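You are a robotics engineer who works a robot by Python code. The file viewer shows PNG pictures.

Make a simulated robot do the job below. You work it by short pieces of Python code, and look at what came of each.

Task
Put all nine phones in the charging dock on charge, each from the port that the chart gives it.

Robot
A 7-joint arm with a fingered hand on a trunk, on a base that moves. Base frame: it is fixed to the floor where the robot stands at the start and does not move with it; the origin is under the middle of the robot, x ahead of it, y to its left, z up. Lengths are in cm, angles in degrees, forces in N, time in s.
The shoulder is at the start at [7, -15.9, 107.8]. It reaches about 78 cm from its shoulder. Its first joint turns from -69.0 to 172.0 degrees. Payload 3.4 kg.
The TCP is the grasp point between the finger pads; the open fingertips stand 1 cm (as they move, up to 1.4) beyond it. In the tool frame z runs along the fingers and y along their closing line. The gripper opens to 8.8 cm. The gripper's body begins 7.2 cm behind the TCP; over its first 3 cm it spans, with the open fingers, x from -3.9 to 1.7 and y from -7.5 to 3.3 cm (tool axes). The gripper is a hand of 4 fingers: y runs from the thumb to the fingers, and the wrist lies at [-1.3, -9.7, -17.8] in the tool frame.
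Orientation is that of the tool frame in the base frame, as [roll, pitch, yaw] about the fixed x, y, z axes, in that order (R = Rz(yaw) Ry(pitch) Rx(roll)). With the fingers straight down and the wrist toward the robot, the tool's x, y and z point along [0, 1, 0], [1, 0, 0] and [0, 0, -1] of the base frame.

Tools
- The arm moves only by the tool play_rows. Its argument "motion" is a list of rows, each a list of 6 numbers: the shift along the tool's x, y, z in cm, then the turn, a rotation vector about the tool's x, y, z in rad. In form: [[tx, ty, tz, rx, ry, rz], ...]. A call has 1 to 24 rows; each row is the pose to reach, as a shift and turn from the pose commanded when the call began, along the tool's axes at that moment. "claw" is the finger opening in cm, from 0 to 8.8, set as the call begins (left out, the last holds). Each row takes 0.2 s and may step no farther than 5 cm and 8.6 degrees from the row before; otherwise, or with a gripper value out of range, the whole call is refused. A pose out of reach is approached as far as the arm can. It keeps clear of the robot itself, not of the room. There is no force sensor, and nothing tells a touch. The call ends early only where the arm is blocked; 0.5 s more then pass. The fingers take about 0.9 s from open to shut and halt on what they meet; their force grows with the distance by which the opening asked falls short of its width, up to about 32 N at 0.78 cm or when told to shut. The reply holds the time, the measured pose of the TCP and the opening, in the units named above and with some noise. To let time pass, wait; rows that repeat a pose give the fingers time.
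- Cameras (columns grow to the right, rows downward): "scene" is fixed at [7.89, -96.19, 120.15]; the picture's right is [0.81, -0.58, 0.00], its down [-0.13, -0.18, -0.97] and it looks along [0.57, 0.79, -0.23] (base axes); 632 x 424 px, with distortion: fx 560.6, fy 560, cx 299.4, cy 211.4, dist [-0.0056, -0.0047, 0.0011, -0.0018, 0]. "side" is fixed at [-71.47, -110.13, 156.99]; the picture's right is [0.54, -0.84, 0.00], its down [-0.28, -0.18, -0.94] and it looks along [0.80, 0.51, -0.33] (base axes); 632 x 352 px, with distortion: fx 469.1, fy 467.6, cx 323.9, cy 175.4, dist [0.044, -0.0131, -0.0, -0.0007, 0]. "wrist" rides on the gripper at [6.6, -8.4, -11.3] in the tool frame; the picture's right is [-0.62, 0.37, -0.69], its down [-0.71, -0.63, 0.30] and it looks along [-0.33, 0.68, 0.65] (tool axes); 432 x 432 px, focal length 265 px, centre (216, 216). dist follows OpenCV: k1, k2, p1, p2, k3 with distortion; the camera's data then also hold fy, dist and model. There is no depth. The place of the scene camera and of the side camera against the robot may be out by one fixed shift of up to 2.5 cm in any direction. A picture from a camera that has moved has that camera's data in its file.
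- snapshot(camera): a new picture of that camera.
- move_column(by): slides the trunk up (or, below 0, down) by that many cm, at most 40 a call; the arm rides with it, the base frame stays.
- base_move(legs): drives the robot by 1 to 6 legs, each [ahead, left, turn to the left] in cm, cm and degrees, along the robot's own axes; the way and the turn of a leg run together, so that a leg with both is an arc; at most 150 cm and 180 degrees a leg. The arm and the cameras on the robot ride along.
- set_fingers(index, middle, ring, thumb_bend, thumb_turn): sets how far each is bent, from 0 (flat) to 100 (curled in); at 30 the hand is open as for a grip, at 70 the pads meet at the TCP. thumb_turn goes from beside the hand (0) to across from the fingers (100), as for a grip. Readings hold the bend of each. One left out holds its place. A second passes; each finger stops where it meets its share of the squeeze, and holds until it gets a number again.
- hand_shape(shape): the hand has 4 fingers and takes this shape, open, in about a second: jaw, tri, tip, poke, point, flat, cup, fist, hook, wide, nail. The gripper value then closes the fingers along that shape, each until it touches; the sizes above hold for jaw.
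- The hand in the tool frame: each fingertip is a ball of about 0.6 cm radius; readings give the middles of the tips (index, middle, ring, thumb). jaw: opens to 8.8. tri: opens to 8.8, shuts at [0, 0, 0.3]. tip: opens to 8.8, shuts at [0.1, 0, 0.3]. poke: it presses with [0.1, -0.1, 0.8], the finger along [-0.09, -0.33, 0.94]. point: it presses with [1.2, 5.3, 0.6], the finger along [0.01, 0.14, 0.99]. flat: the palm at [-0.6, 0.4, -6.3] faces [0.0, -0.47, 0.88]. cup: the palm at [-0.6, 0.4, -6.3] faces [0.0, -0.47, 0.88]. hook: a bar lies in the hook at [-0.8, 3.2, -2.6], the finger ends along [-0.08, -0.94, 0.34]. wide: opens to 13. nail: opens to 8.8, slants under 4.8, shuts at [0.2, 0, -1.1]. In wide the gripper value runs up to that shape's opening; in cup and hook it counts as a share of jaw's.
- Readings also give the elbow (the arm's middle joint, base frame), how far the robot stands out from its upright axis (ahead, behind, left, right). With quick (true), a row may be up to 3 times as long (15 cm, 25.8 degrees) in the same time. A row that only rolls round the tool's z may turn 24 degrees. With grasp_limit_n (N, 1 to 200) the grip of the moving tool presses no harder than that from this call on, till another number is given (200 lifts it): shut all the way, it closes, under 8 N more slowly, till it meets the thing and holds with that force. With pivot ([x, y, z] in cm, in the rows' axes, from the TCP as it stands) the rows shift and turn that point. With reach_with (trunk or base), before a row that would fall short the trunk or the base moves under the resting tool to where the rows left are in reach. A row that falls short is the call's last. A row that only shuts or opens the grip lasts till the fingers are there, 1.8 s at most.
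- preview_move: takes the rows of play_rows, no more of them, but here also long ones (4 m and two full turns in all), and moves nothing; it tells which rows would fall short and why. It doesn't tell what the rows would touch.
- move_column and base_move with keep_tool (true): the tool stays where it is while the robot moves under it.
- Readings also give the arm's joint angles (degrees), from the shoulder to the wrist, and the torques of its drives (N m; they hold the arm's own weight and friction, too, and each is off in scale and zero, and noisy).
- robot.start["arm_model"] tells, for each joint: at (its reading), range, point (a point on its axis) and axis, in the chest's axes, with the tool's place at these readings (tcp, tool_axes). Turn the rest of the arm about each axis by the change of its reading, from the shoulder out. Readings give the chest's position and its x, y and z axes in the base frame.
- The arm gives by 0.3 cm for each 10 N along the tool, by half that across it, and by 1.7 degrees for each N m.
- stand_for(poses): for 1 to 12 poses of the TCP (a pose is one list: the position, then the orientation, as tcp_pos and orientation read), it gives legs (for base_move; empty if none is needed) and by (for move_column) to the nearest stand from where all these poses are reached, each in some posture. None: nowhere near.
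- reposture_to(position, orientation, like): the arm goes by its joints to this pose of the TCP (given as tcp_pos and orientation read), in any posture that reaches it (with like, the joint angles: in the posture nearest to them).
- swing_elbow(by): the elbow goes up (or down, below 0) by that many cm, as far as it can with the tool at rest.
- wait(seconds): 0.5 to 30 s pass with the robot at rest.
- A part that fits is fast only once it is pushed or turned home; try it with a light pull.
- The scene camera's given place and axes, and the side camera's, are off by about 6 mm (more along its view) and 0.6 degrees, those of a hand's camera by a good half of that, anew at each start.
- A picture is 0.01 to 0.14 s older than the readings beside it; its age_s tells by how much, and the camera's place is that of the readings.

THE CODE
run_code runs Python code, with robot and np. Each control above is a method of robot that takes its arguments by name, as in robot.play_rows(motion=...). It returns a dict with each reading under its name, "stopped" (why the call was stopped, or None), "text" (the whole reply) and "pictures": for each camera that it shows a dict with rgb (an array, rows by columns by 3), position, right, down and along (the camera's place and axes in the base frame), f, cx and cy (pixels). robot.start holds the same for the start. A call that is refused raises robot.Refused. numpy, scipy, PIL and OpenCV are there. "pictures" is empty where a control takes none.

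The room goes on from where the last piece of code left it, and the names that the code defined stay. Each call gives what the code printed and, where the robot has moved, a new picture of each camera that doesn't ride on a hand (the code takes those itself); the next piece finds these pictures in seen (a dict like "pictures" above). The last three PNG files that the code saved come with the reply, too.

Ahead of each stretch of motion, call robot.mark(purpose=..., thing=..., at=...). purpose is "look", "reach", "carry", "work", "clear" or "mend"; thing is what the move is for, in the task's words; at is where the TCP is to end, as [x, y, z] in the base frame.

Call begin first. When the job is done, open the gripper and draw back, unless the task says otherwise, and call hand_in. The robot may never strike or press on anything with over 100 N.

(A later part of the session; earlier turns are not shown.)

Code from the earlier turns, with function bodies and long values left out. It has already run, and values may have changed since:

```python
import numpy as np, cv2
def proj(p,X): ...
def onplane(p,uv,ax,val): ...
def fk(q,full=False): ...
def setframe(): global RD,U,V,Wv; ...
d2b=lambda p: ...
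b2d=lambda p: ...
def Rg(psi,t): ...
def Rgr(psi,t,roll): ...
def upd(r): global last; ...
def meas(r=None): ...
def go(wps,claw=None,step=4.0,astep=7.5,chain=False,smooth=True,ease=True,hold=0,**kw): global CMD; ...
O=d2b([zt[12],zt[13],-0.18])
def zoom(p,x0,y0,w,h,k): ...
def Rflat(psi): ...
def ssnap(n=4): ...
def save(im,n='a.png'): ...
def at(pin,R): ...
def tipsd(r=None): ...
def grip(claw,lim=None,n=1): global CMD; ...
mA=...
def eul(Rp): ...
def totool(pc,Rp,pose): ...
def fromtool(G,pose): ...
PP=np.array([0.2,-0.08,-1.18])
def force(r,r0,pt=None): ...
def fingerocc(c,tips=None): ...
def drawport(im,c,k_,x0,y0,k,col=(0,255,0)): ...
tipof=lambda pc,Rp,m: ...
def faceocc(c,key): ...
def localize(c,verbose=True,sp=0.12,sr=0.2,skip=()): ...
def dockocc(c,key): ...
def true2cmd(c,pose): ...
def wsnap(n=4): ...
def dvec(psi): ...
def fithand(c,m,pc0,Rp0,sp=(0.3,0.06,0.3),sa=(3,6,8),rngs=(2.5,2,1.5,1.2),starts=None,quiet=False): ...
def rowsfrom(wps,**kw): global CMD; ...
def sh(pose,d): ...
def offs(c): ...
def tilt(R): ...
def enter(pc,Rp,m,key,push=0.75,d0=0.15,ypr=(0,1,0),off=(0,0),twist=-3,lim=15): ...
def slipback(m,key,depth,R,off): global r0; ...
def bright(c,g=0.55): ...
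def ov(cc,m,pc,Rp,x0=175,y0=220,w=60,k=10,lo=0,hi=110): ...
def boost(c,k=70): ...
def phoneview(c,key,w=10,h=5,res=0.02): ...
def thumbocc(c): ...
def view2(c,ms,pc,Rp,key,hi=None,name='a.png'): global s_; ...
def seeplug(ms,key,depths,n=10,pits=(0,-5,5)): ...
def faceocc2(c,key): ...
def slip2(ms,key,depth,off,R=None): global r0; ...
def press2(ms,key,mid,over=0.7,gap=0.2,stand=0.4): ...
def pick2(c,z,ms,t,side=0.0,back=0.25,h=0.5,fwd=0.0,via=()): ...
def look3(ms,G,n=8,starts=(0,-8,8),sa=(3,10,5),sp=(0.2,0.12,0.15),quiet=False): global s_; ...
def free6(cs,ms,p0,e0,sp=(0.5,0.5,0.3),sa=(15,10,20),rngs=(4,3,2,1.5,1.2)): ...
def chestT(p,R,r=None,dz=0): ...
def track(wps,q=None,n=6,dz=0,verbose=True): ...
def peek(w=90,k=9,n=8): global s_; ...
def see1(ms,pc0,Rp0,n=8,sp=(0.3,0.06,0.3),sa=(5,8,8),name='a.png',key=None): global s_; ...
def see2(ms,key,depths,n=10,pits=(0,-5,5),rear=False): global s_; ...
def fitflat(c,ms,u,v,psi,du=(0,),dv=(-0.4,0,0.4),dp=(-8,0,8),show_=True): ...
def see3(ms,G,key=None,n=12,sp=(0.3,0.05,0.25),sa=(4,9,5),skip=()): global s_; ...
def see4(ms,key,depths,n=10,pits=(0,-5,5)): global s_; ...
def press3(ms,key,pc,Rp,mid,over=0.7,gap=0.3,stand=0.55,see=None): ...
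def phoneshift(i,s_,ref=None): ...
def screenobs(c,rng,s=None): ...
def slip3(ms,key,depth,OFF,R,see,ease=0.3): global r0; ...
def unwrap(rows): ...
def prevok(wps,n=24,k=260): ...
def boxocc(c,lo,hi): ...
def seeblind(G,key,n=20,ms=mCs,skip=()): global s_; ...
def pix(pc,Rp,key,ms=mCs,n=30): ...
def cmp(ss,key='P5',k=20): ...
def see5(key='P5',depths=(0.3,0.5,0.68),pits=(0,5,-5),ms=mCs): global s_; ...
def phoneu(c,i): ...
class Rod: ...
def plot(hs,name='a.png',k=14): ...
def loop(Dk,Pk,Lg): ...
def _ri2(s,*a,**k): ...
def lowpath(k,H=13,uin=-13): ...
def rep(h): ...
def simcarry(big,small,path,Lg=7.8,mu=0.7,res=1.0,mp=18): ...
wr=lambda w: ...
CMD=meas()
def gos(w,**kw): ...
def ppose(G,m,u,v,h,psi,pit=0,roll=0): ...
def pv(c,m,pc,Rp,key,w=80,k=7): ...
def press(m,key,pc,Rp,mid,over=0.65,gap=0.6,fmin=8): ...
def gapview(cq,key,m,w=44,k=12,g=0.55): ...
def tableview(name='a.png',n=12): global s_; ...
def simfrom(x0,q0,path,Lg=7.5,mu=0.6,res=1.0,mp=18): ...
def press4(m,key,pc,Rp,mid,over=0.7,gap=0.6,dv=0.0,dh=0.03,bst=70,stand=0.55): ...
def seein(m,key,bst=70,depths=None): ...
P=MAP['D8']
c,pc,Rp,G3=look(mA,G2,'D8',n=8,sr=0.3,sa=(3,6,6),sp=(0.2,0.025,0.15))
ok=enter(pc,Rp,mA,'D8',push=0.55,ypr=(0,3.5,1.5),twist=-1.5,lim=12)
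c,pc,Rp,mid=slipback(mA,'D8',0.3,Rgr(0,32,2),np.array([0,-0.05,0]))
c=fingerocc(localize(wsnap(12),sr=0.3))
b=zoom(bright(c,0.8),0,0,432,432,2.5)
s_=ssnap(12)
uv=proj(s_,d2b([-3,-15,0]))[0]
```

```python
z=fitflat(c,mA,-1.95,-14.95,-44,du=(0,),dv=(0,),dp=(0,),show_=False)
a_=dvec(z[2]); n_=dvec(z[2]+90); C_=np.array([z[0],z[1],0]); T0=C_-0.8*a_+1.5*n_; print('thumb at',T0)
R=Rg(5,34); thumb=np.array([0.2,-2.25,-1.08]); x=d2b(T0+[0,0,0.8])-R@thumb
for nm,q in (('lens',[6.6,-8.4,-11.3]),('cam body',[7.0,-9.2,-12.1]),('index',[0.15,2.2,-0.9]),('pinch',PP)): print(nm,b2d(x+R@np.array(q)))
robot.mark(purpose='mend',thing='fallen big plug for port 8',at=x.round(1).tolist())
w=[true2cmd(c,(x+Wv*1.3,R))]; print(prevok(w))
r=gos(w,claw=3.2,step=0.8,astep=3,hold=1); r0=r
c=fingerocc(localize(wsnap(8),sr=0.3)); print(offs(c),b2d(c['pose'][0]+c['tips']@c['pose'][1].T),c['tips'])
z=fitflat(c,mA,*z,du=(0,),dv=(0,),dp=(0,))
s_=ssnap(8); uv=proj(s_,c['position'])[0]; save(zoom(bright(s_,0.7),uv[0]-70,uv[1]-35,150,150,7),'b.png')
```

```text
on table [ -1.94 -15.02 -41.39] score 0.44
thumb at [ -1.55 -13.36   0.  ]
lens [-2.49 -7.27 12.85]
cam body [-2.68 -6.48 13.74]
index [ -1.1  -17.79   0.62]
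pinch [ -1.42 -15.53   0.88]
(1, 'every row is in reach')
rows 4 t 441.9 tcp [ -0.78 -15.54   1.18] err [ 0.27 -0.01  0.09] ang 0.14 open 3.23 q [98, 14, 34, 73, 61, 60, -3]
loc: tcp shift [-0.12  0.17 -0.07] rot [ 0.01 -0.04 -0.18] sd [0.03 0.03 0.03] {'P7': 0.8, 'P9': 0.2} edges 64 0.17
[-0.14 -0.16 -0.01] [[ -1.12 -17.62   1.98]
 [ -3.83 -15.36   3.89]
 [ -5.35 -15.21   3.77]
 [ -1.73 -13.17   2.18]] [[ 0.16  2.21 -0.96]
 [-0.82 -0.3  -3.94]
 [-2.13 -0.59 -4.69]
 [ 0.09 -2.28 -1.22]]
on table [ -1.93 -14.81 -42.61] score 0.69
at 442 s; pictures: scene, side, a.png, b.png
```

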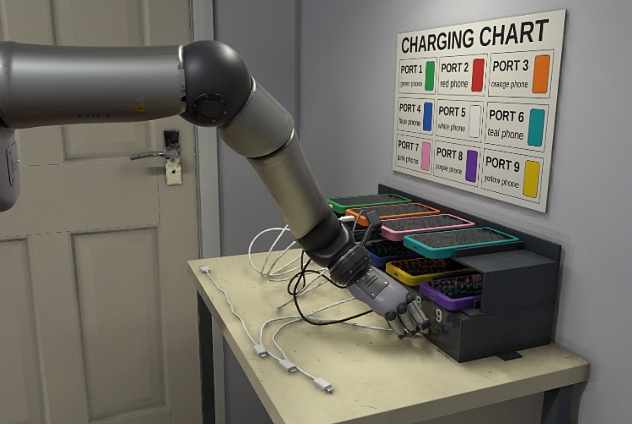

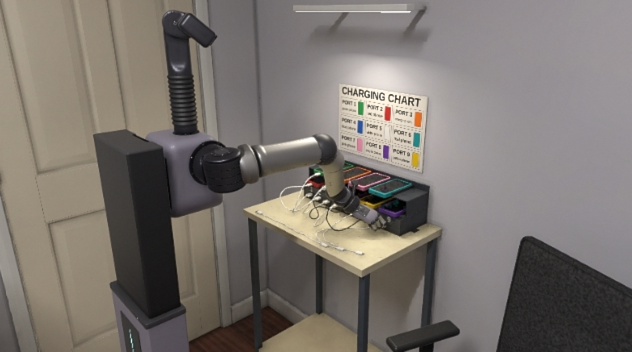

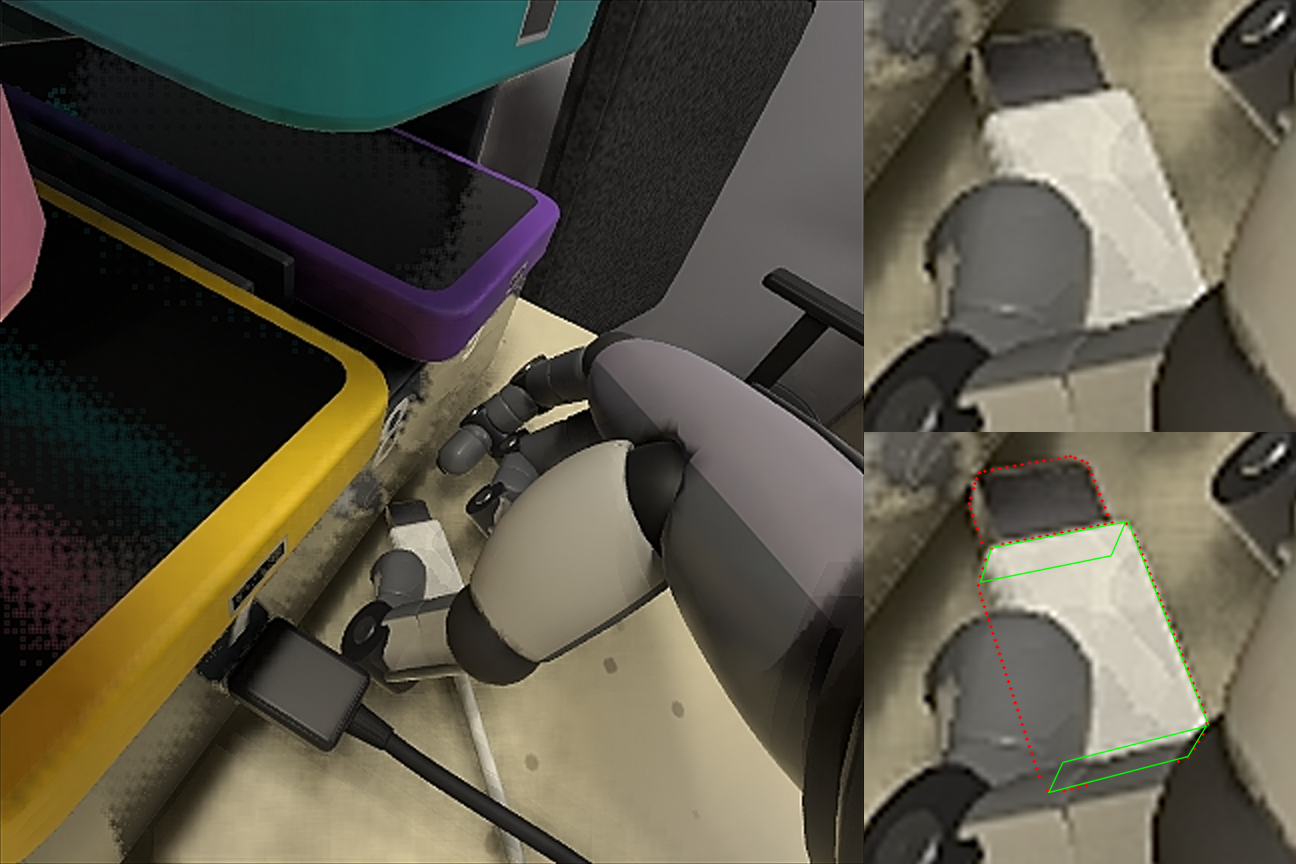

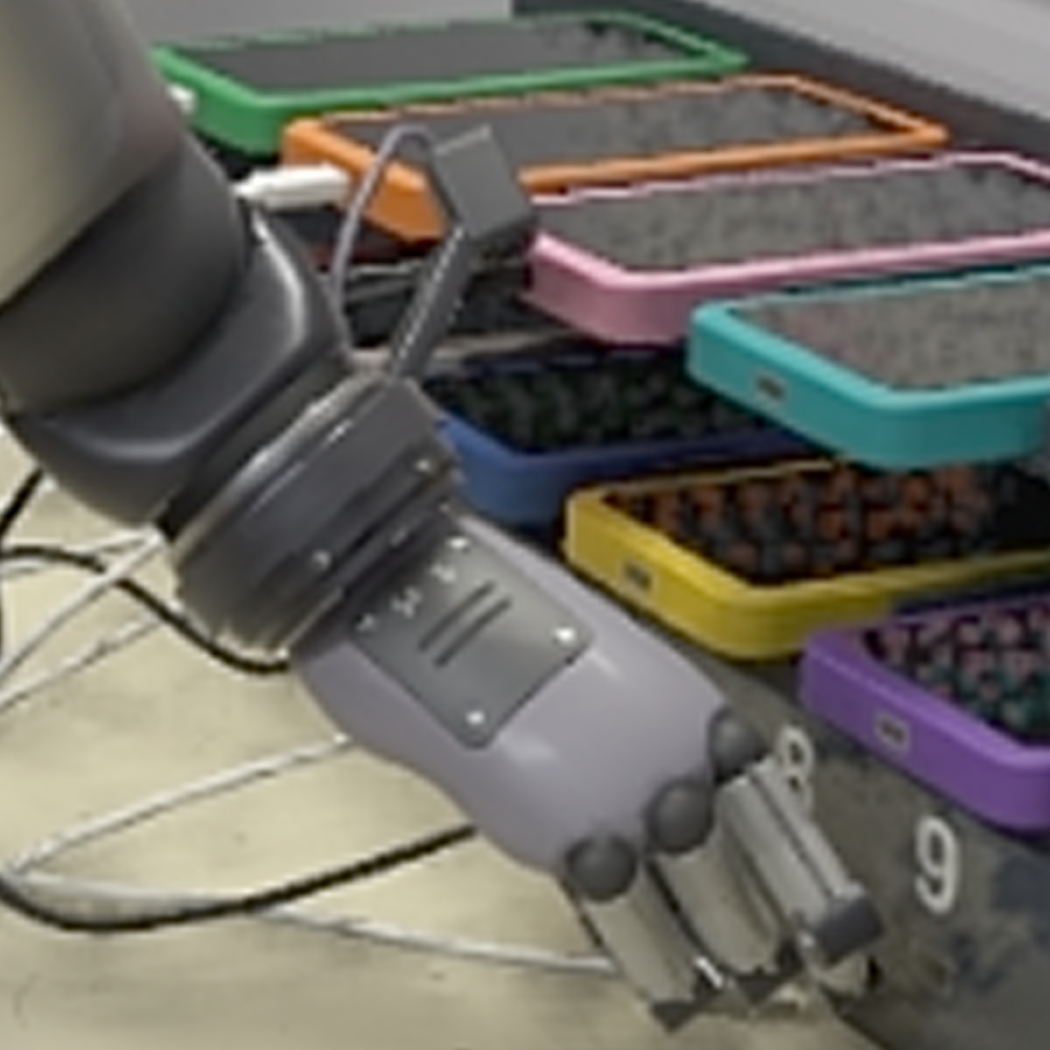

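```python
s=CMD
r=rowsfrom([sh(s,[0.17,0.05,-0.4]),sh(s,[0.17,0.05,-0.9]),sh(s,[0.17,0.05,-1.3]),sh(s,[0.12,0,-1.3])]+[sh(s,np.array([0.12,0,-1.3])+np.array([-1.7,-1.75,0])*k/5) for k in range(1,6)]); print(force(r,r0,PP)[0])
c=fingerocc(localize(wsnap(8),sr=0.3)); print(offs(c),b2d(c['pose'][0]+c['tips']@c['pose'][1].T))
z=fitflat(c,mA,-3.2,-16.3,-20,du=(-0.3,0.3),dv=(-0.5,0,0.5),dp=(-15,0,15))
```

```text
[ 0.02 -0.04 -0.04]
loc: tcp shift [-0.12  0.13 -0.05] rot [-0.08 -0.44  0.25] sd [0.03 0.02 0.02] {'D8': 0.4, 'D9': 0.1, 'P9': 0.1, 'n7': 1.3, 'n8': 1.0, 'n9': 0.7} edges 55 0.20
[-0.2  -0.01  0.01] [[ -2.85 -19.52   0.72]
 [ -5.35 -17.24   2.59]
 [ -6.87 -17.09   2.47]
 [ -3.25 -15.07   0.84]]
on table [ -3.67 -16.64 -32.03] score 0.16
at 444 s; pictures: scene, side, a.png
```

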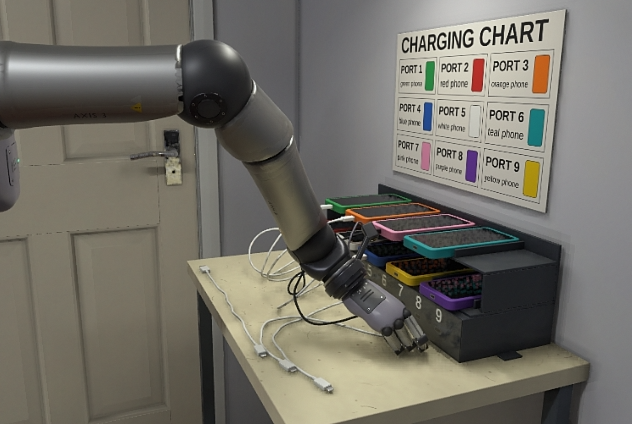

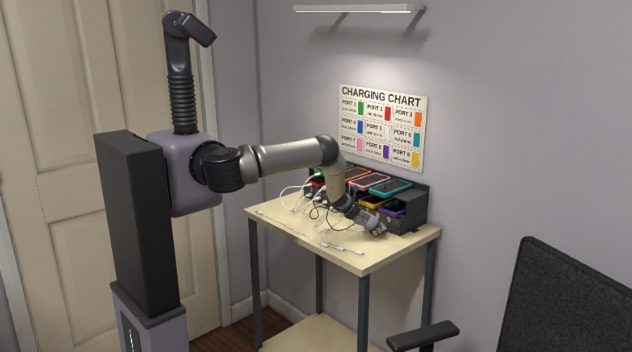

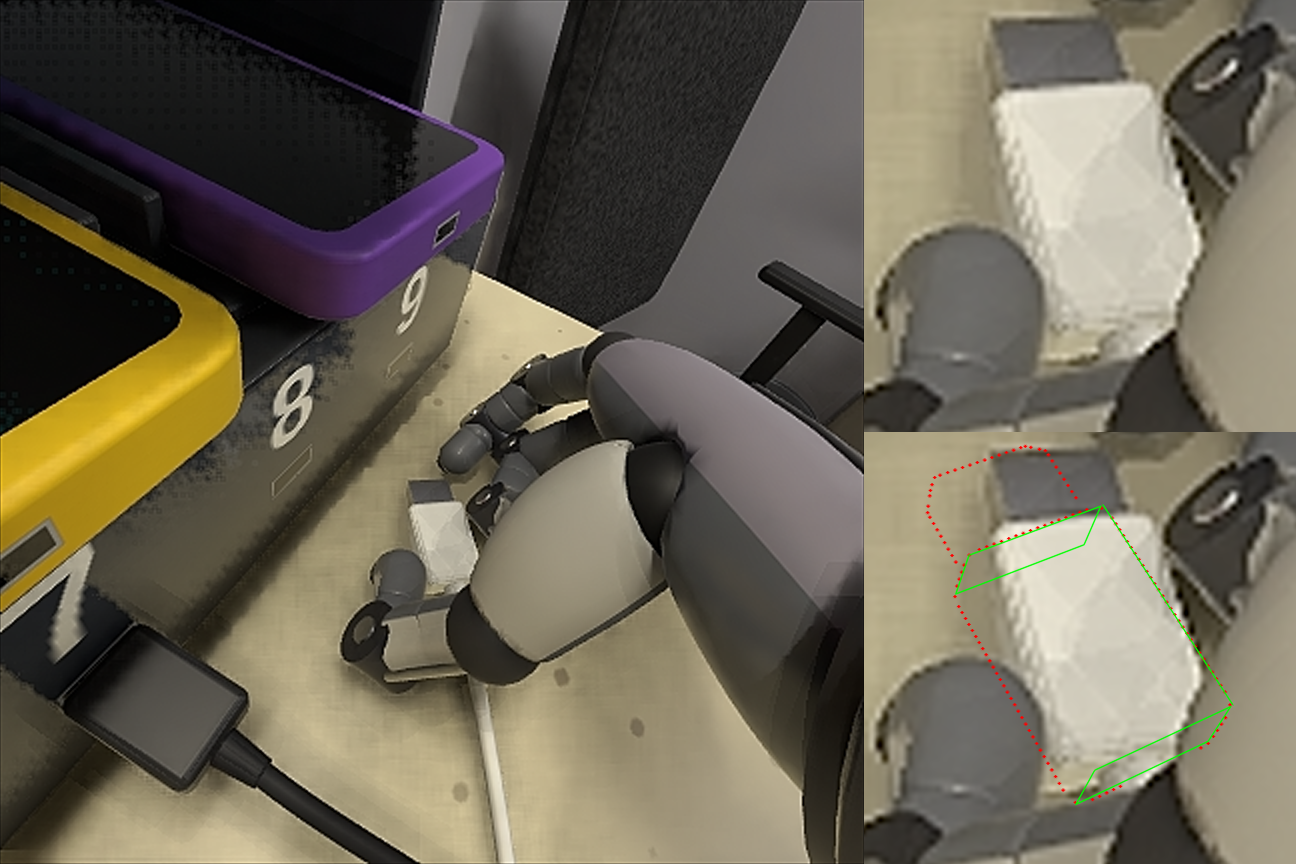

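```python
z=fitflat(c,mA,-3.6,-16.7,-52,du=(0,),dv=(-0.2,0.2),dp=(-4,4),show_=False)
for px in ((480,690),(487,730),(495,790),(505,860)): print(b2d(onplane(c,np.array(px)/2,2,O[2]+0.2)), )
for px in ((280,785),(340,825),(400,860)): print('D',b2d(onplane(c,np.array(px)/2,2,O[2]+2.3)))
tableview('a.png')
```

```text
on table [ -3.73 -16.72 -50.68] score 0.39
[ -6.15 -13.97   0.2 ]
[ -6.62 -13.29   0.2 ]
[ -7.21 -12.36   0.2 ]
[ -7.83 -11.41   0.2 ]
D [ -3.54 -10.06   2.3 ]
D [ -4.67 -10.09   2.3 ]
D [ -5.72 -10.17   2.3 ]
at 444 s; pictures: a.png
```

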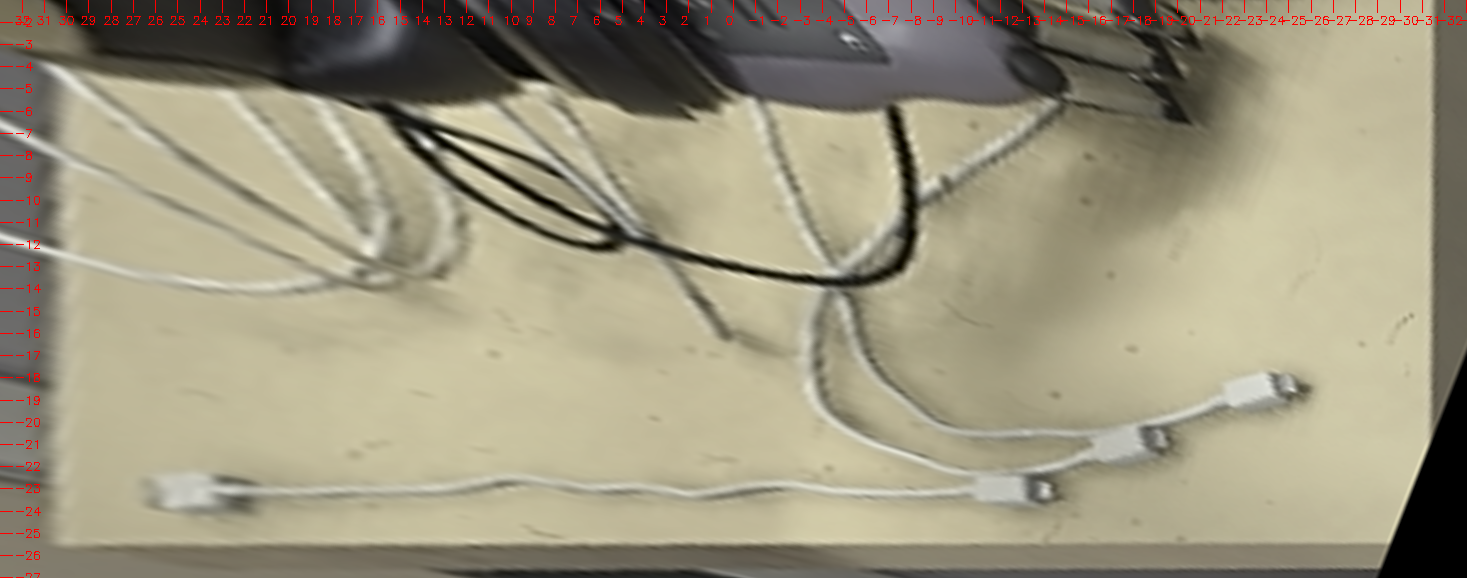

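```python
s=CMD; d=np.array([-2.3,1.95,0]); e=np.array([-0.72,-0.69,0])*5.0
rows=[sh(s,[0.1,0.1,0.6]),sh(s,d*0.3+[0.1,0.1,1.05]),sh(s,d*0.75+[0,0,1.05]),sh(s,d+[0,0,0.6]),sh(s,d+[0,0,-0.08]),sh(s,d+[0,0,-0.1]+e*0.04)]+[sh(s,d+[0,0,-0.1]+e*k/7) for k in range(1,8)]
r=rowsfrom(rows); print(force(r,r0,PP)[0])
c=fingerocc(localize(wsnap(8),sr=0.3)); print(offs(c),b2d(c['pose'][0]+c['tips']@c['pose'][1].T))
save(zoom(bright(c,0.8),0,0,432,432,2.5),'b.png'); tableview('c.png')
```

```text
[ 0.01 -3.29  2.15]
loc: tcp shift [-0.04  0.04 -0.03] rot [-0.   -0.17  0.3 ] sd [0.05 0.04 0.03] {'D8': 0.1, 'D9': 0.1, 'P9': 0.1, 'n9': 0.4, 'T1': 0.1} edges 24 0.08
[-0.12  0.05 -0.11] [[ -8.66 -21.17   0.72]
 [-11.32 -18.81   2.6 ]
 [-12.85 -18.66   2.48]
 [ -9.09 -16.63   0.73]]
at 447 s; pictures: scene, side, b.png, c.png
```

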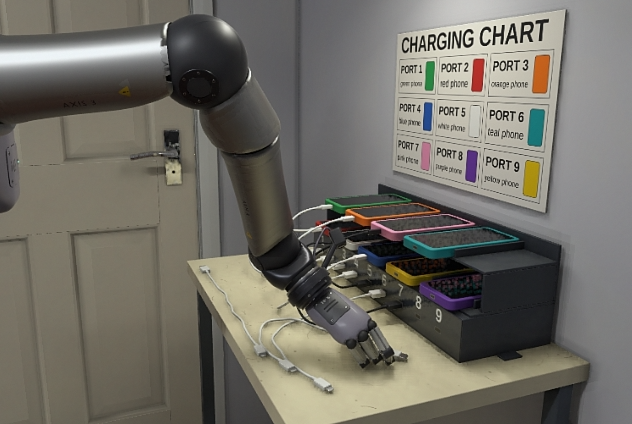

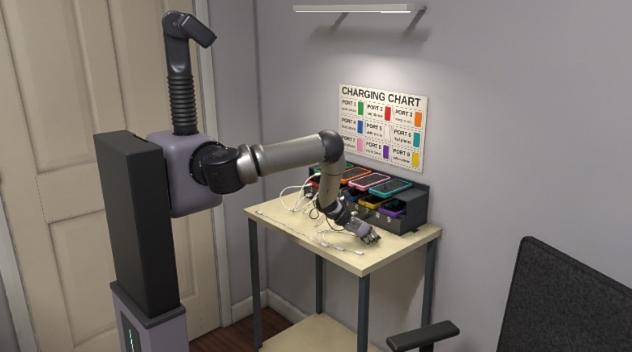

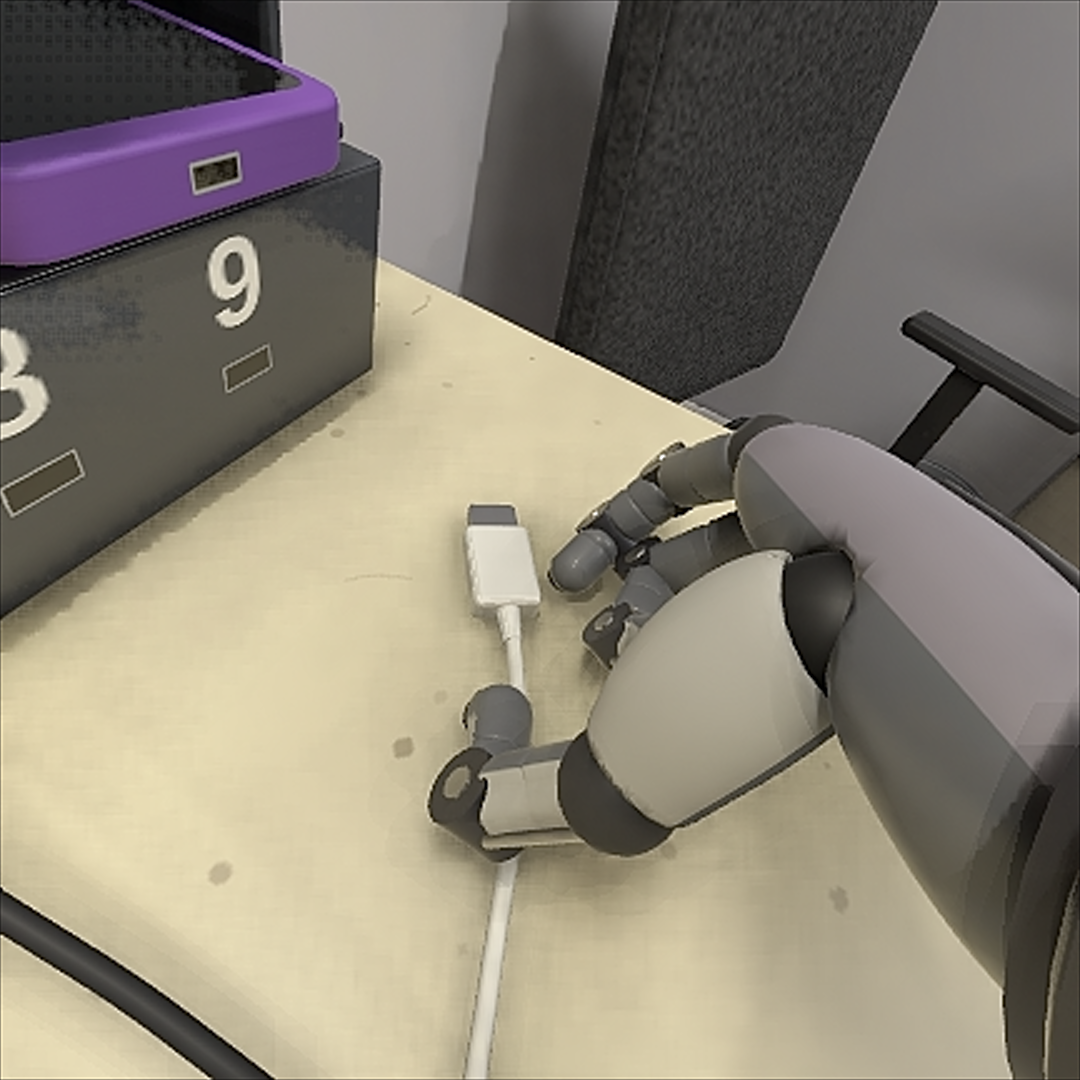

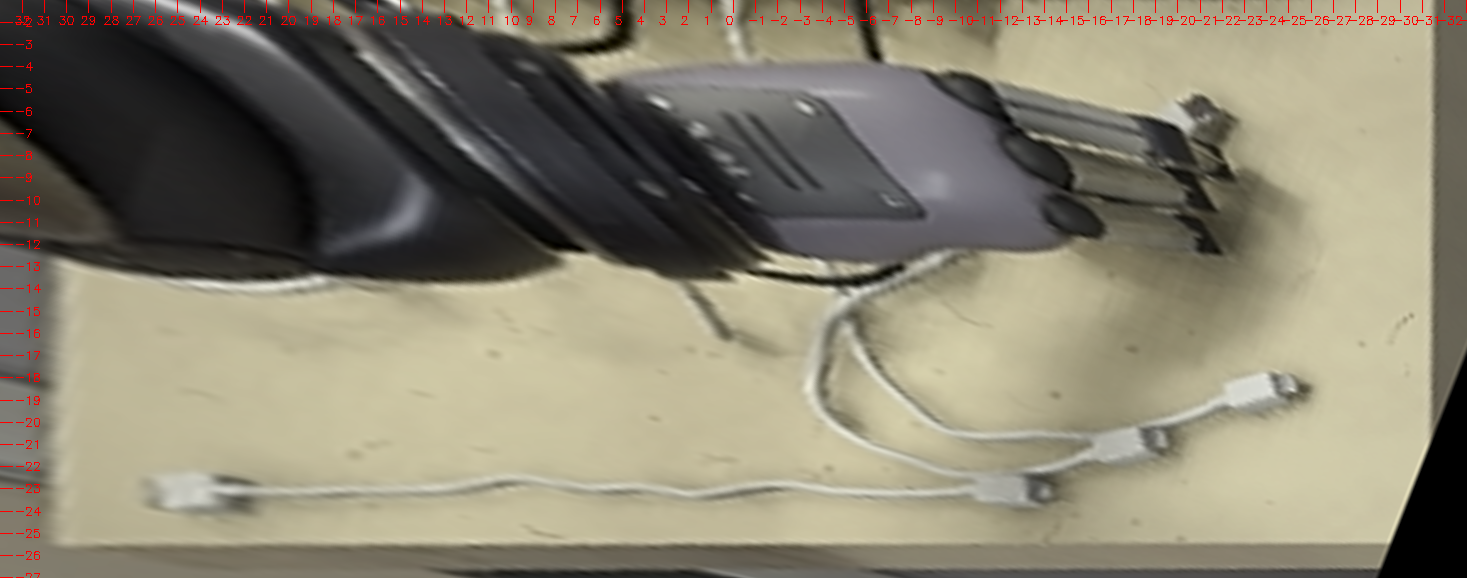

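```python
z=fitflat(c,mA,-7.1,-20.6,-55,du=(-0.3,0.3),dv=(-0.4,0,0.4),dp=(-5,5),show_=False)
for px in ((515,670),(503,880),(490,980),(478,1075)): print(b2d(onplane(c,np.array(px)/2.5,2,O[2]+0.2)), )
for C_,ps,t in (((-10,-22),-52,26),((-11,-22.3),-60,26),((-12,-22.5),-68,26)):
    x,R=at([*C_,0.5],Rg(ps,t)); print(C_,ps,{nm:b2d(x+R@np.array(q)).round(1).tolist() for nm,q in (('cam body',[7.0,-9.2,-12.1]),('ring',[-1,-7.6,-14]),('wrist',[-1.3,-9.7,-17.8]))})
    w=[at([C_[0],C_[1]+1,3],Rg(ps/2,28)),at([*C_,3],Rg(ps,t)),(x,R)]; print(prevok(w)); q=track(w)
print(last['elbow'],b2d(np.array(last['elbow'])))
```

```text
on table [ -7.22 -20.26 -51.45] score 0.52
[ -8.86 -18.13   0.2 ]
[-10.73 -14.35   0.2 ]
[-11.28 -12.96   0.2 ]
[-11.73 -11.86   0.2 ]
(-10, -22) -52 {'cam body': [-2.0, -17.4, 13.3], 'ring': [-8.2, -12.1, 11.5], 'wrist': [-7.7, -9.3, 14.8]}
(9, 'every row is in reach')
[ -9.7 -21.2   1.9] [123  64  10  55  81  45 -53] err 0.00 worst 0.00 margin 47
[ -9.9 -22.3   1.9] [136  28 -50 104 104  20  -9] err 0.00 worst 0.01 margin 34
[ -9.9 -22.3  -0.6] [131  29 -48 103 100  18  -1] err 0.00 worst 0.00 margin 39
(-11, -22.3) -60 {'cam body': [-2.4, -18.9, 13.3], 'ring': [-7.8, -12.7, 11.5], 'wrist': [-7.0, -10.0, 14.8]}
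(11, 'every row is in reach')
[-10.7 -21.6   1.9] [135  54 -20  67  92  35 -41] err 0.00 worst 0.00 margin 35
[-10.9 -22.6   1.9] [133  20 -55 118 100  13   7] err 0.00 worst 0.00 margin 26
[-10.9 -22.6  -0.6] [126  20 -54 116  94  10  18] err 0.00 worst 0.00 margin 28
(-12, -22.5) -68 {'cam body': [-3.0, -20.3, 13.3], 'ring': [-7.5, -13.5, 11.5], 'wrist': [-6.3, -10.9, 14.8]}
(12, 'every row is in reach')
[-11.7 -21.8   1.9] [136  44 -36  78 100  25 -32] err 0.00 worst 0.00 margin 34
[-11.9 -22.8   1.9] [125  10 -59 130  90   3  30] err 0.00 worst 0.00 margin 14
[-11.9 -22.8  -0.6] [123  14 -56 128  65   6  57] err 0.00 worst 0.00 margin 16
[33.37, -46.64, 122.35] [-31.94 -22.94  37.44]
at 447 s; pictures: scene, side
```

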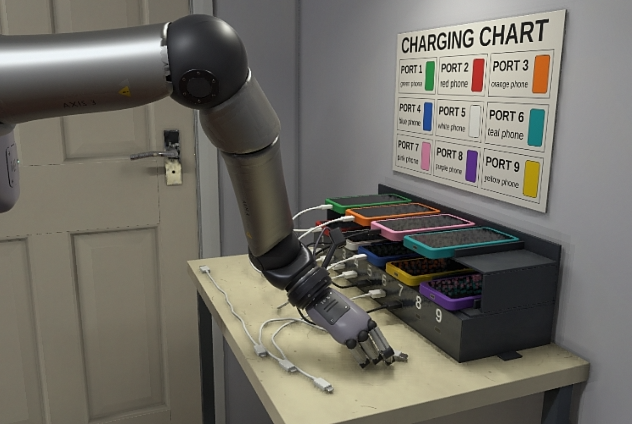

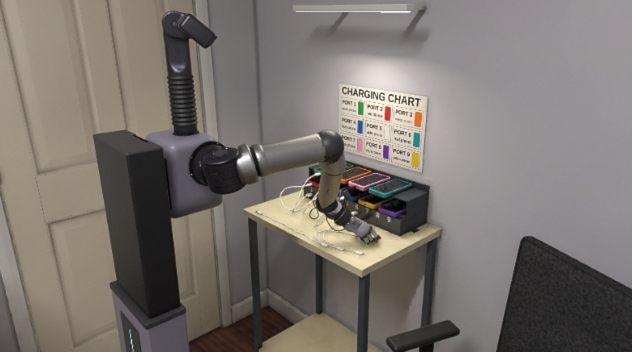

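```python
Rc=np.array(last['chest axes']).T; pcst=np.array(last['chest position'])
def armpts(q): 
    x,R,P_,A_=fk(np.array(q,float),True); return b2d(pcst+P_[[1,3,5]]@Rc.T).round(1).tolist(), b2d(pcst+Rc@x).round(1)
print(armpts(last['joint angles'])); print(armpts([131,29,-48,103,100,18,-1]))
x,R=at([-10,-22,0.5],Rg(-52,26)); print(b2d(x+R@np.array([-1.3,-9.7,-17.8])))
q=track([at([-9.5,-20,2],Rg(a,28)) for a in (0,-15,-30,-45,-60)],n=10); print(armpts(q))
```

```text
([[-57.8, -13.0, 34.2], [-31.8, -23.0, 37.7], [-20.3, -10.3, 13.9]], array([-21.7,  25.8, -11.1]))
([[-57.8, -13.0, 34.2], [-39.2, -28.8, 48.2], [-37.1, -45.9, 24.4]], array([ -9.6, -22.2,  -0.3]))
[-7.73 -9.27 14.78]
[ -9.1 -20.1   0.9] [  81   44   51    4  113   36 -104] err 5.66 worst 5.66 margin 2
[ -9.2 -20.2   0.9] [ 82  51  69  13  81  44 -87] err 0.68 worst 0.68 margin 11
[ -9.2 -20.3   0.9] [105  82  55  67  52  64 -50] err 0.00 worst 0.00 margin 51
[ -9.3 -20.3   0.9] [ 92 103  74  98  43  85 -33] err 0.00 worst 0.00 margin 30
[ -9.4 -20.4   0.9] [ 56 116  97 122  54  91  -5] err 0.00 worst 0.00 margin 22
([[-57.8, -13.0, 34.2], [-65.9, -39.3, 39.9], [-40.0, -39.3, 26.1]], array([ -9.4, -20.4,   0.9]))
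at 447 s; pictures: none, as the robot has not moved
```

```python
T0=np.array(robot.start['arm_model']['tcp']); print(armpts(last['joint angles']), b2d(meas()[0]))
for Cq,ps,t in (((-10,-22),-52,26),((-11,-22.3),-60,26),((-12,-22.5),-68,26)):
    x,R=at([*Cq,0.5],Rg(ps,t)); w=[at([Cq[0],Cq[1]+1,3],Rg(ps/2,28)),at([*Cq,3],Rg(ps,t)),(x,R)]; q=track(w); print(armpts(q))
```

```text
([[-57.8, -13.0, 34.2], [-31.8, -23.0, 37.7], [-20.3, -10.3, 13.9]], array([ -8.3, -18.9,  -0.1])) [ -8.37 -18.88  -0.17]
[ -9.7 -21.2   1.9] [104  16  30  80  86  74   8] err 0.00 worst 0.00 margin 39
[ -9.9 -22.3   1.9] [ 95  12  35  57 103  87   8] err 0.00 worst 0.00 margin 28
[ -9.9 -22.3  -0.6] [ 90  12  37  52 101  87   7] err 0.00 worst 0.00 margin 28
([[-57.8, -13.0, 34.2], [-30.2, -17.5, 31.9], [-7.7, -9.3, 14.8]], array([ -9.9, -22.3,  -0.6]))
[-10.7 -21.6   1.9] [104  15  29  81  89  75  10] err 0.00 worst 0.00 margin 38
[-10.9 -22.6   1.9] [ 93  12  36  53 107  91  11] err 0.00 worst 0.00 margin 24
[-10.9 -22.6  -0.6] [ 88  12  39  48 104  90  10] err 0.00 worst 0.00 margin 25
([[-57.8, -13.0, 34.2], [-30.2, -17.4, 31.1], [-7.0, -10.1, 14.8]], array([-10.9, -22.6,  -0.6]))
[-11.7 -21.8   1.9] [104  15  29  81  92  76  13] err 0.00 worst 0.00 margin 38
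[-11.9 -22.8   1.9] [ 92  13  38  50 110  94  14] err 0.00 worst 0.00 margin 21
[-11.9 -22.8  -0.6] [ 86  12  40  44 107  94  14] err 0.00 worst 0.00 margin 21
([[-57.8, -13.0, 34.2], [-30.3, -17.5, 30.3], [-6.3, -10.9, 14.8]], array([-11.9, -22.8,  -0.6]))
at 447 s; pictures: none, as the robot has not moved
```

```python
s=CMD; e=np.array([-0.87,-0.49,0])*4.0
r=rowsfrom([sh(s,e*k/5+[0,0,0.03]) for k in range(1,6)]+[sh(s,e+[0.25,0.15,0.7]),sh(s,e+[0.7,0.1,1.6])])
c=fingerocc(localize(wsnap(8),sr=0.3)); print(offs(c),b2d(c['pose'][0]+c['tips']@c['pose'][1].T))
z=fitflat(c,mA,-10.3,-21.6,-57,du=(-0.5,0,0.5),dv=(-0.5,0,0.5),dp=(-6,6))
```

```text
loc: tcp shift [-0.03 -0.1  -0.04] rot [-0.08 -0.17  0.32] sd [0.06 0.07 0.05] {'D9': 0.0, 'n9': 0.1, 'T1': 0.1} edges 15 0.10
[-0.05  0.11  0.  ] [[-11.59 -23.02   2.26]
 [-14.18 -20.73   4.09]
 [-15.7  -20.58   3.97]
 [-11.93 -18.58   2.41]]
on table [-10.46 -22.24 -82.  ] score 0.70
at 449 s; pictures: scene, side, a.png
```

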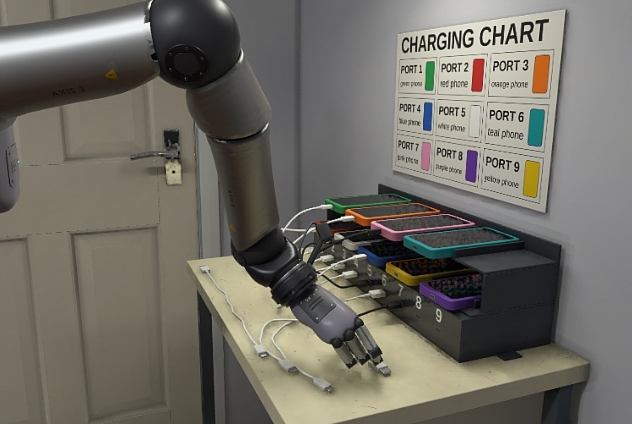

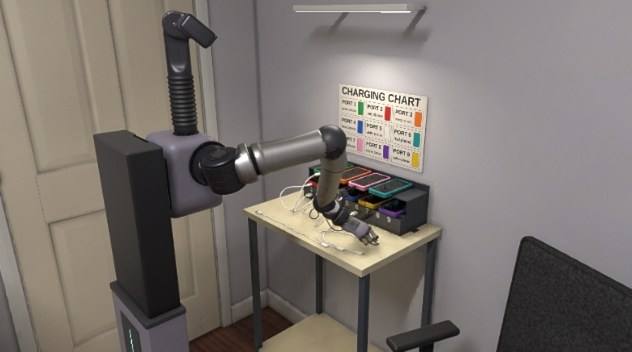

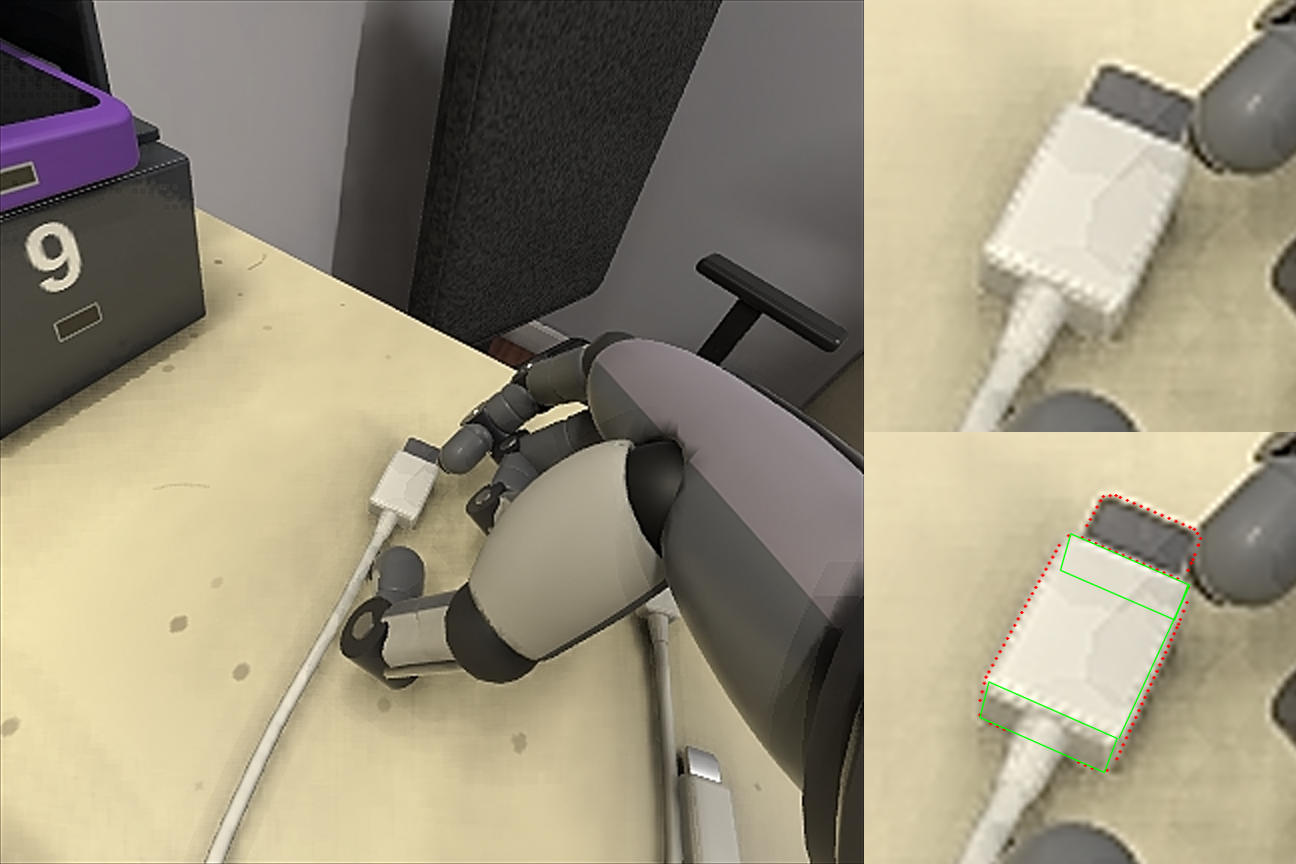

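```python
Cb=np.array([z[0],z[1],0]); Rh=Rgr(-64,29,1)
robot.mark(purpose='mend',thing='fallen big plug for port 8',at=d2b(Cb+[0,0,0.5]).round(1).tolist())
w=[at([-11.3,-21.4,3.4],Rg(-15,32)),at(Cb-0.1*dvec(-82)+[0,0,2.8],Rh)]
q=track(w); print(armpts(q))
r=gos(w,claw=2.5,step=2,astep=6.5,hold=1); r0=r
c=fingerocc(localize(wsnap(8),sr=0.3)); print(offs(c),b2d(c['pose'][0]+c['tips']@c['pose'][1].T),armpts(last['joint angles']))
z=fitflat(c,mA,*z,du=(0,),dv=(-0.3,0.3),dp=(-4,4))
s_=ssnap(8); uv=proj(s_,c['position'])[0]; save(zoom(bright(s_,0.7),uv[0]-120,uv[1]-70,190,190,6),'b.png')
```

```text
[-10.9 -21.6   2.3] [109  18  25  94  73  68  15] err 0.00 worst 0.00 margin 41
[-10.4 -22.5   1.7] [ 91  10  37  48 107  92  14] err 0.00 worst 0.00 margin 23
([[-57.8, -13.0, 34.2], [-30.1, -16.9, 32.2], [-6.2, -9.6, 16.8]], array([-10.4, -22.5,   1.7]))
rows 12 t 451.9 tcp [-10.18 -22.57   1.73] err [ 0.18 -0.05  0.06] ang 0.40 open 2.46 q [88, 12, 44, 46, 100, 96, 14]
loc: tcp shift [-0. -0.  0.] rot [0. 0. 0.] sd [0.12 0.12 0.12]  edges 0 
[-0.19  0.04 -0.06] [[-11.97 -23.19   2.67]
 [-11.08 -20.09   4.78]
 [-11.42 -18.69   4.75]
 [ -8.64 -21.31   2.86]] ([[-57.8, -13.0, 34.2], [-30.2, -17.6, 31.4], [-5.9, -9.7, 16.9]], array([-10.2, -22.6,   1.9]))
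on table [-10.4  -22.2  -82.17] score 0.50
at 452 s; pictures: scene, side, a.png, b.png
```

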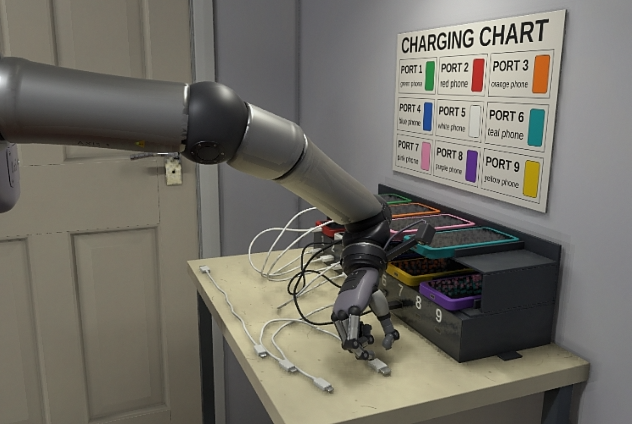

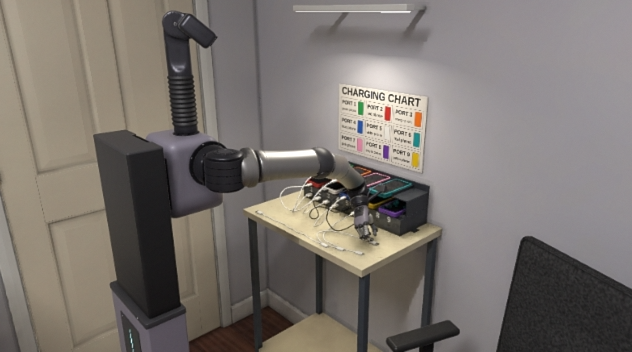

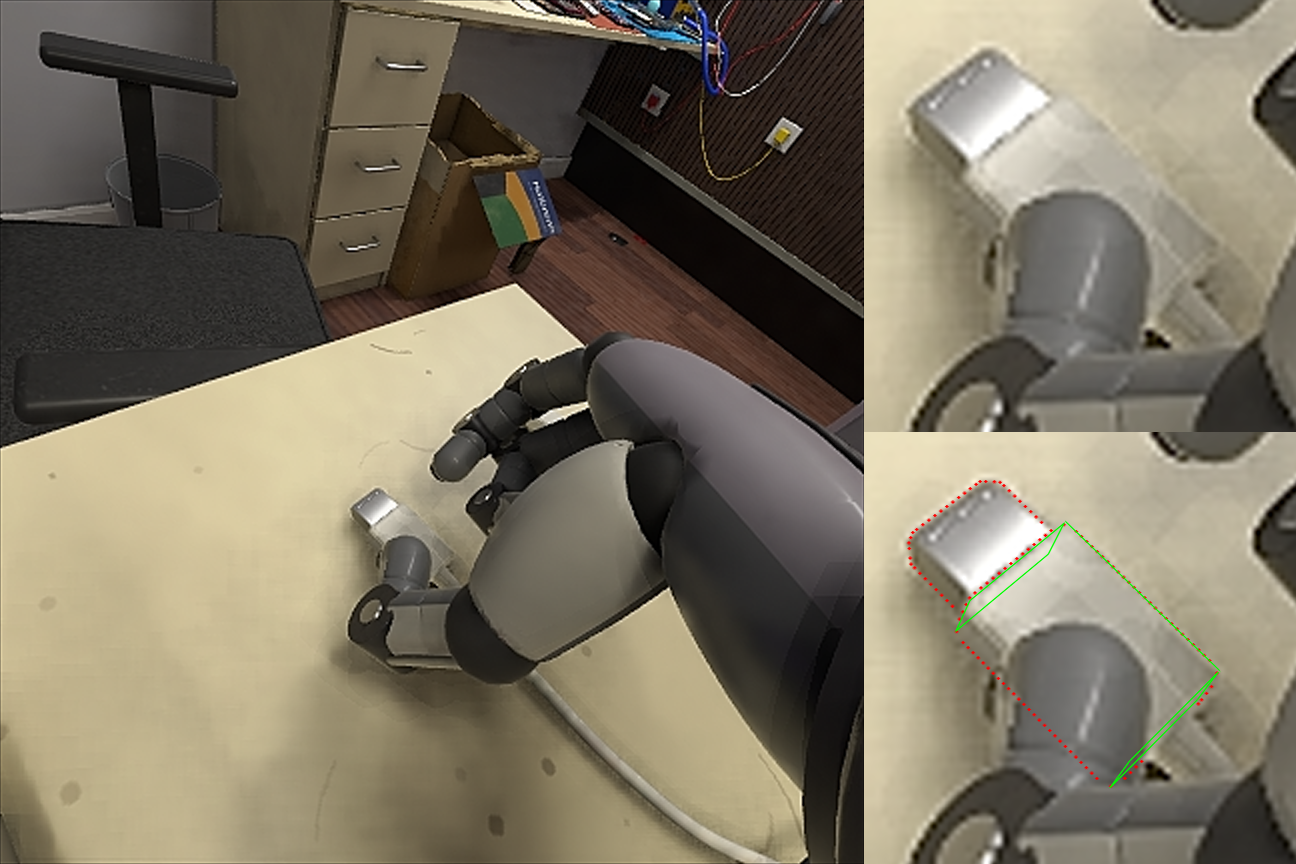

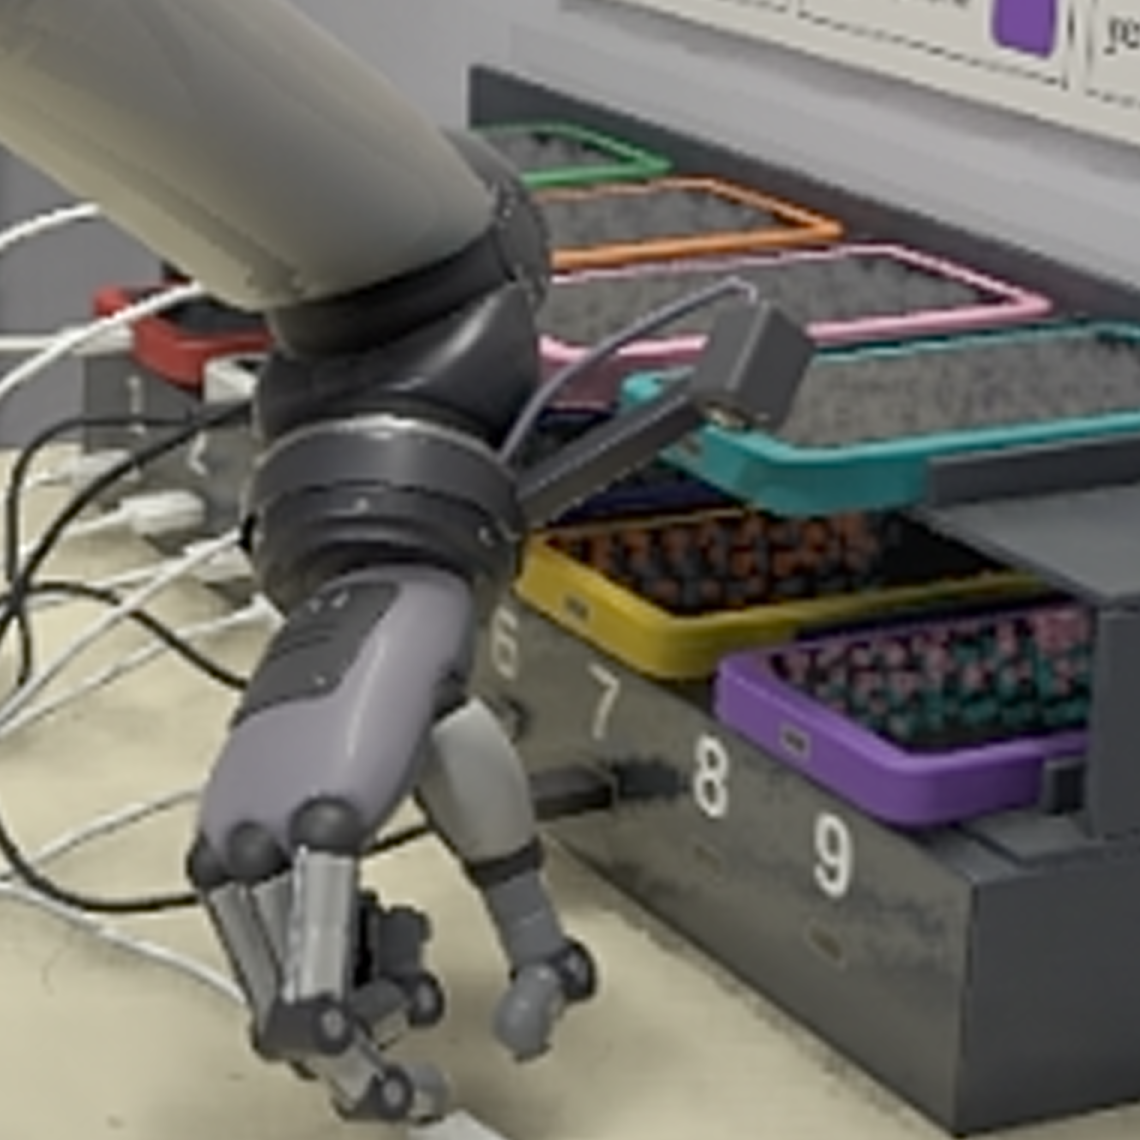

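```python
Cb=np.array([z[0],z[1],0]); Rh=Rgr(-70,29,0.5); g=Cb-0.1*dvec(-82)
r=go([true2cmd(c,at(g+[0,0,1.8],Rh)),true2cmd(c,at(g+[0,0,1.15],Rh))],step=0.7,astep=3,chain=True,hold=1); F,e_=force(r,r0,PP); print(F,e_,armpts(last['joint angles']),tipsd())
s_=ssnap(8); uv=proj(s_,c['position'])[0]; save(zoom(bright(s_,0.7),uv[0]-120,uv[1]-70,190,190,6),'b.png')
if np.linalg.norm(F)<3.5:
    r=go([true2cmd(c,at(g+[0,0,0.5],Rh))],step=0.4,chain=True); print('down',tipsd().round(2).tolist(),force(r,r0,PP)[0])
    r=grip(0,5,n=4); print(force(r,r0,PP)[0])
    c=fingerocc(localize(wsnap(8))); x,R=c['pose']; mid=b2d(x+R@c['tips'][[0,3]].mean(0)); mid[2]=0.42
    pc,Rp=fithand(c,mA,d2b(mid),Rflat(-78),sp=(0.4,0.2,0.05),sa=(3,3,10)); G=totool(pc,Rp,c['pose']); print('plug',b2d(pc),eul(Rp),'inhand',G[0])
    uw=proj(c,pc)[0]; save(ov(c,mA,pc,Rp,x0=int(uw[0]-45),y0=int(uw[1]-37),w=80,k=7,hi=240))
```

```text
rows 4 t 453.0 tcp [-10.36 -22.55  -0.04] err [ 0.17 -0.1   0.  ] ang 0.10 open 2.46 q [82, 8, 45, 34, 102, 98, 12]
[-0.4  -0.15  0.41] 1.334704582221694 ([[-57.8, -13.0, 34.2], [-30.4, -15.6, 28.5], [-4.8, -10.0, 15.2]], array([-10.3, -22.4,   0.1])) [[-12.2  -23.     0.9 ]
 [ -8.71 -21.43   1.09]]
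rows 2 t 453.8 tcp [-10.41 -22.56  -0.28] err [ 0.12 -0.11  0.41] ang 0.25 open 2.53 q [81, 8, 45, 32, 102, 98, 12]
down [[-12.26, -22.87, 0.76], [-8.75, -21.45, 0.84]] [-0.51 -0.19  7.88]
grip t 455.2 None open 1.41 tips [0.16, 1.06, -1.08] [0.18, -1.37, -1.23] dock [[-11.58, -22.61, 0.7], [-9.32, -21.72, 0.87]]
[-1.24 -1.27  6.31]
loc: tcp shift [-0. -0.  0.] rot [0. 0. 0.] sd [0.12 0.12 0.12]  edges 0 
fit d [ 0.1  -0.08  0.01  1.25  1.29 -0.11] sd [1.79 0.97 0.75] rms 0.19 score 0.53
plug [-10.51 -22.28   0.43] [-78.09  -1.29   1.25] inhand [ 0.07 -0.06 -0.81]
at 455 s; pictures: scene, side, b.png, a.png
```

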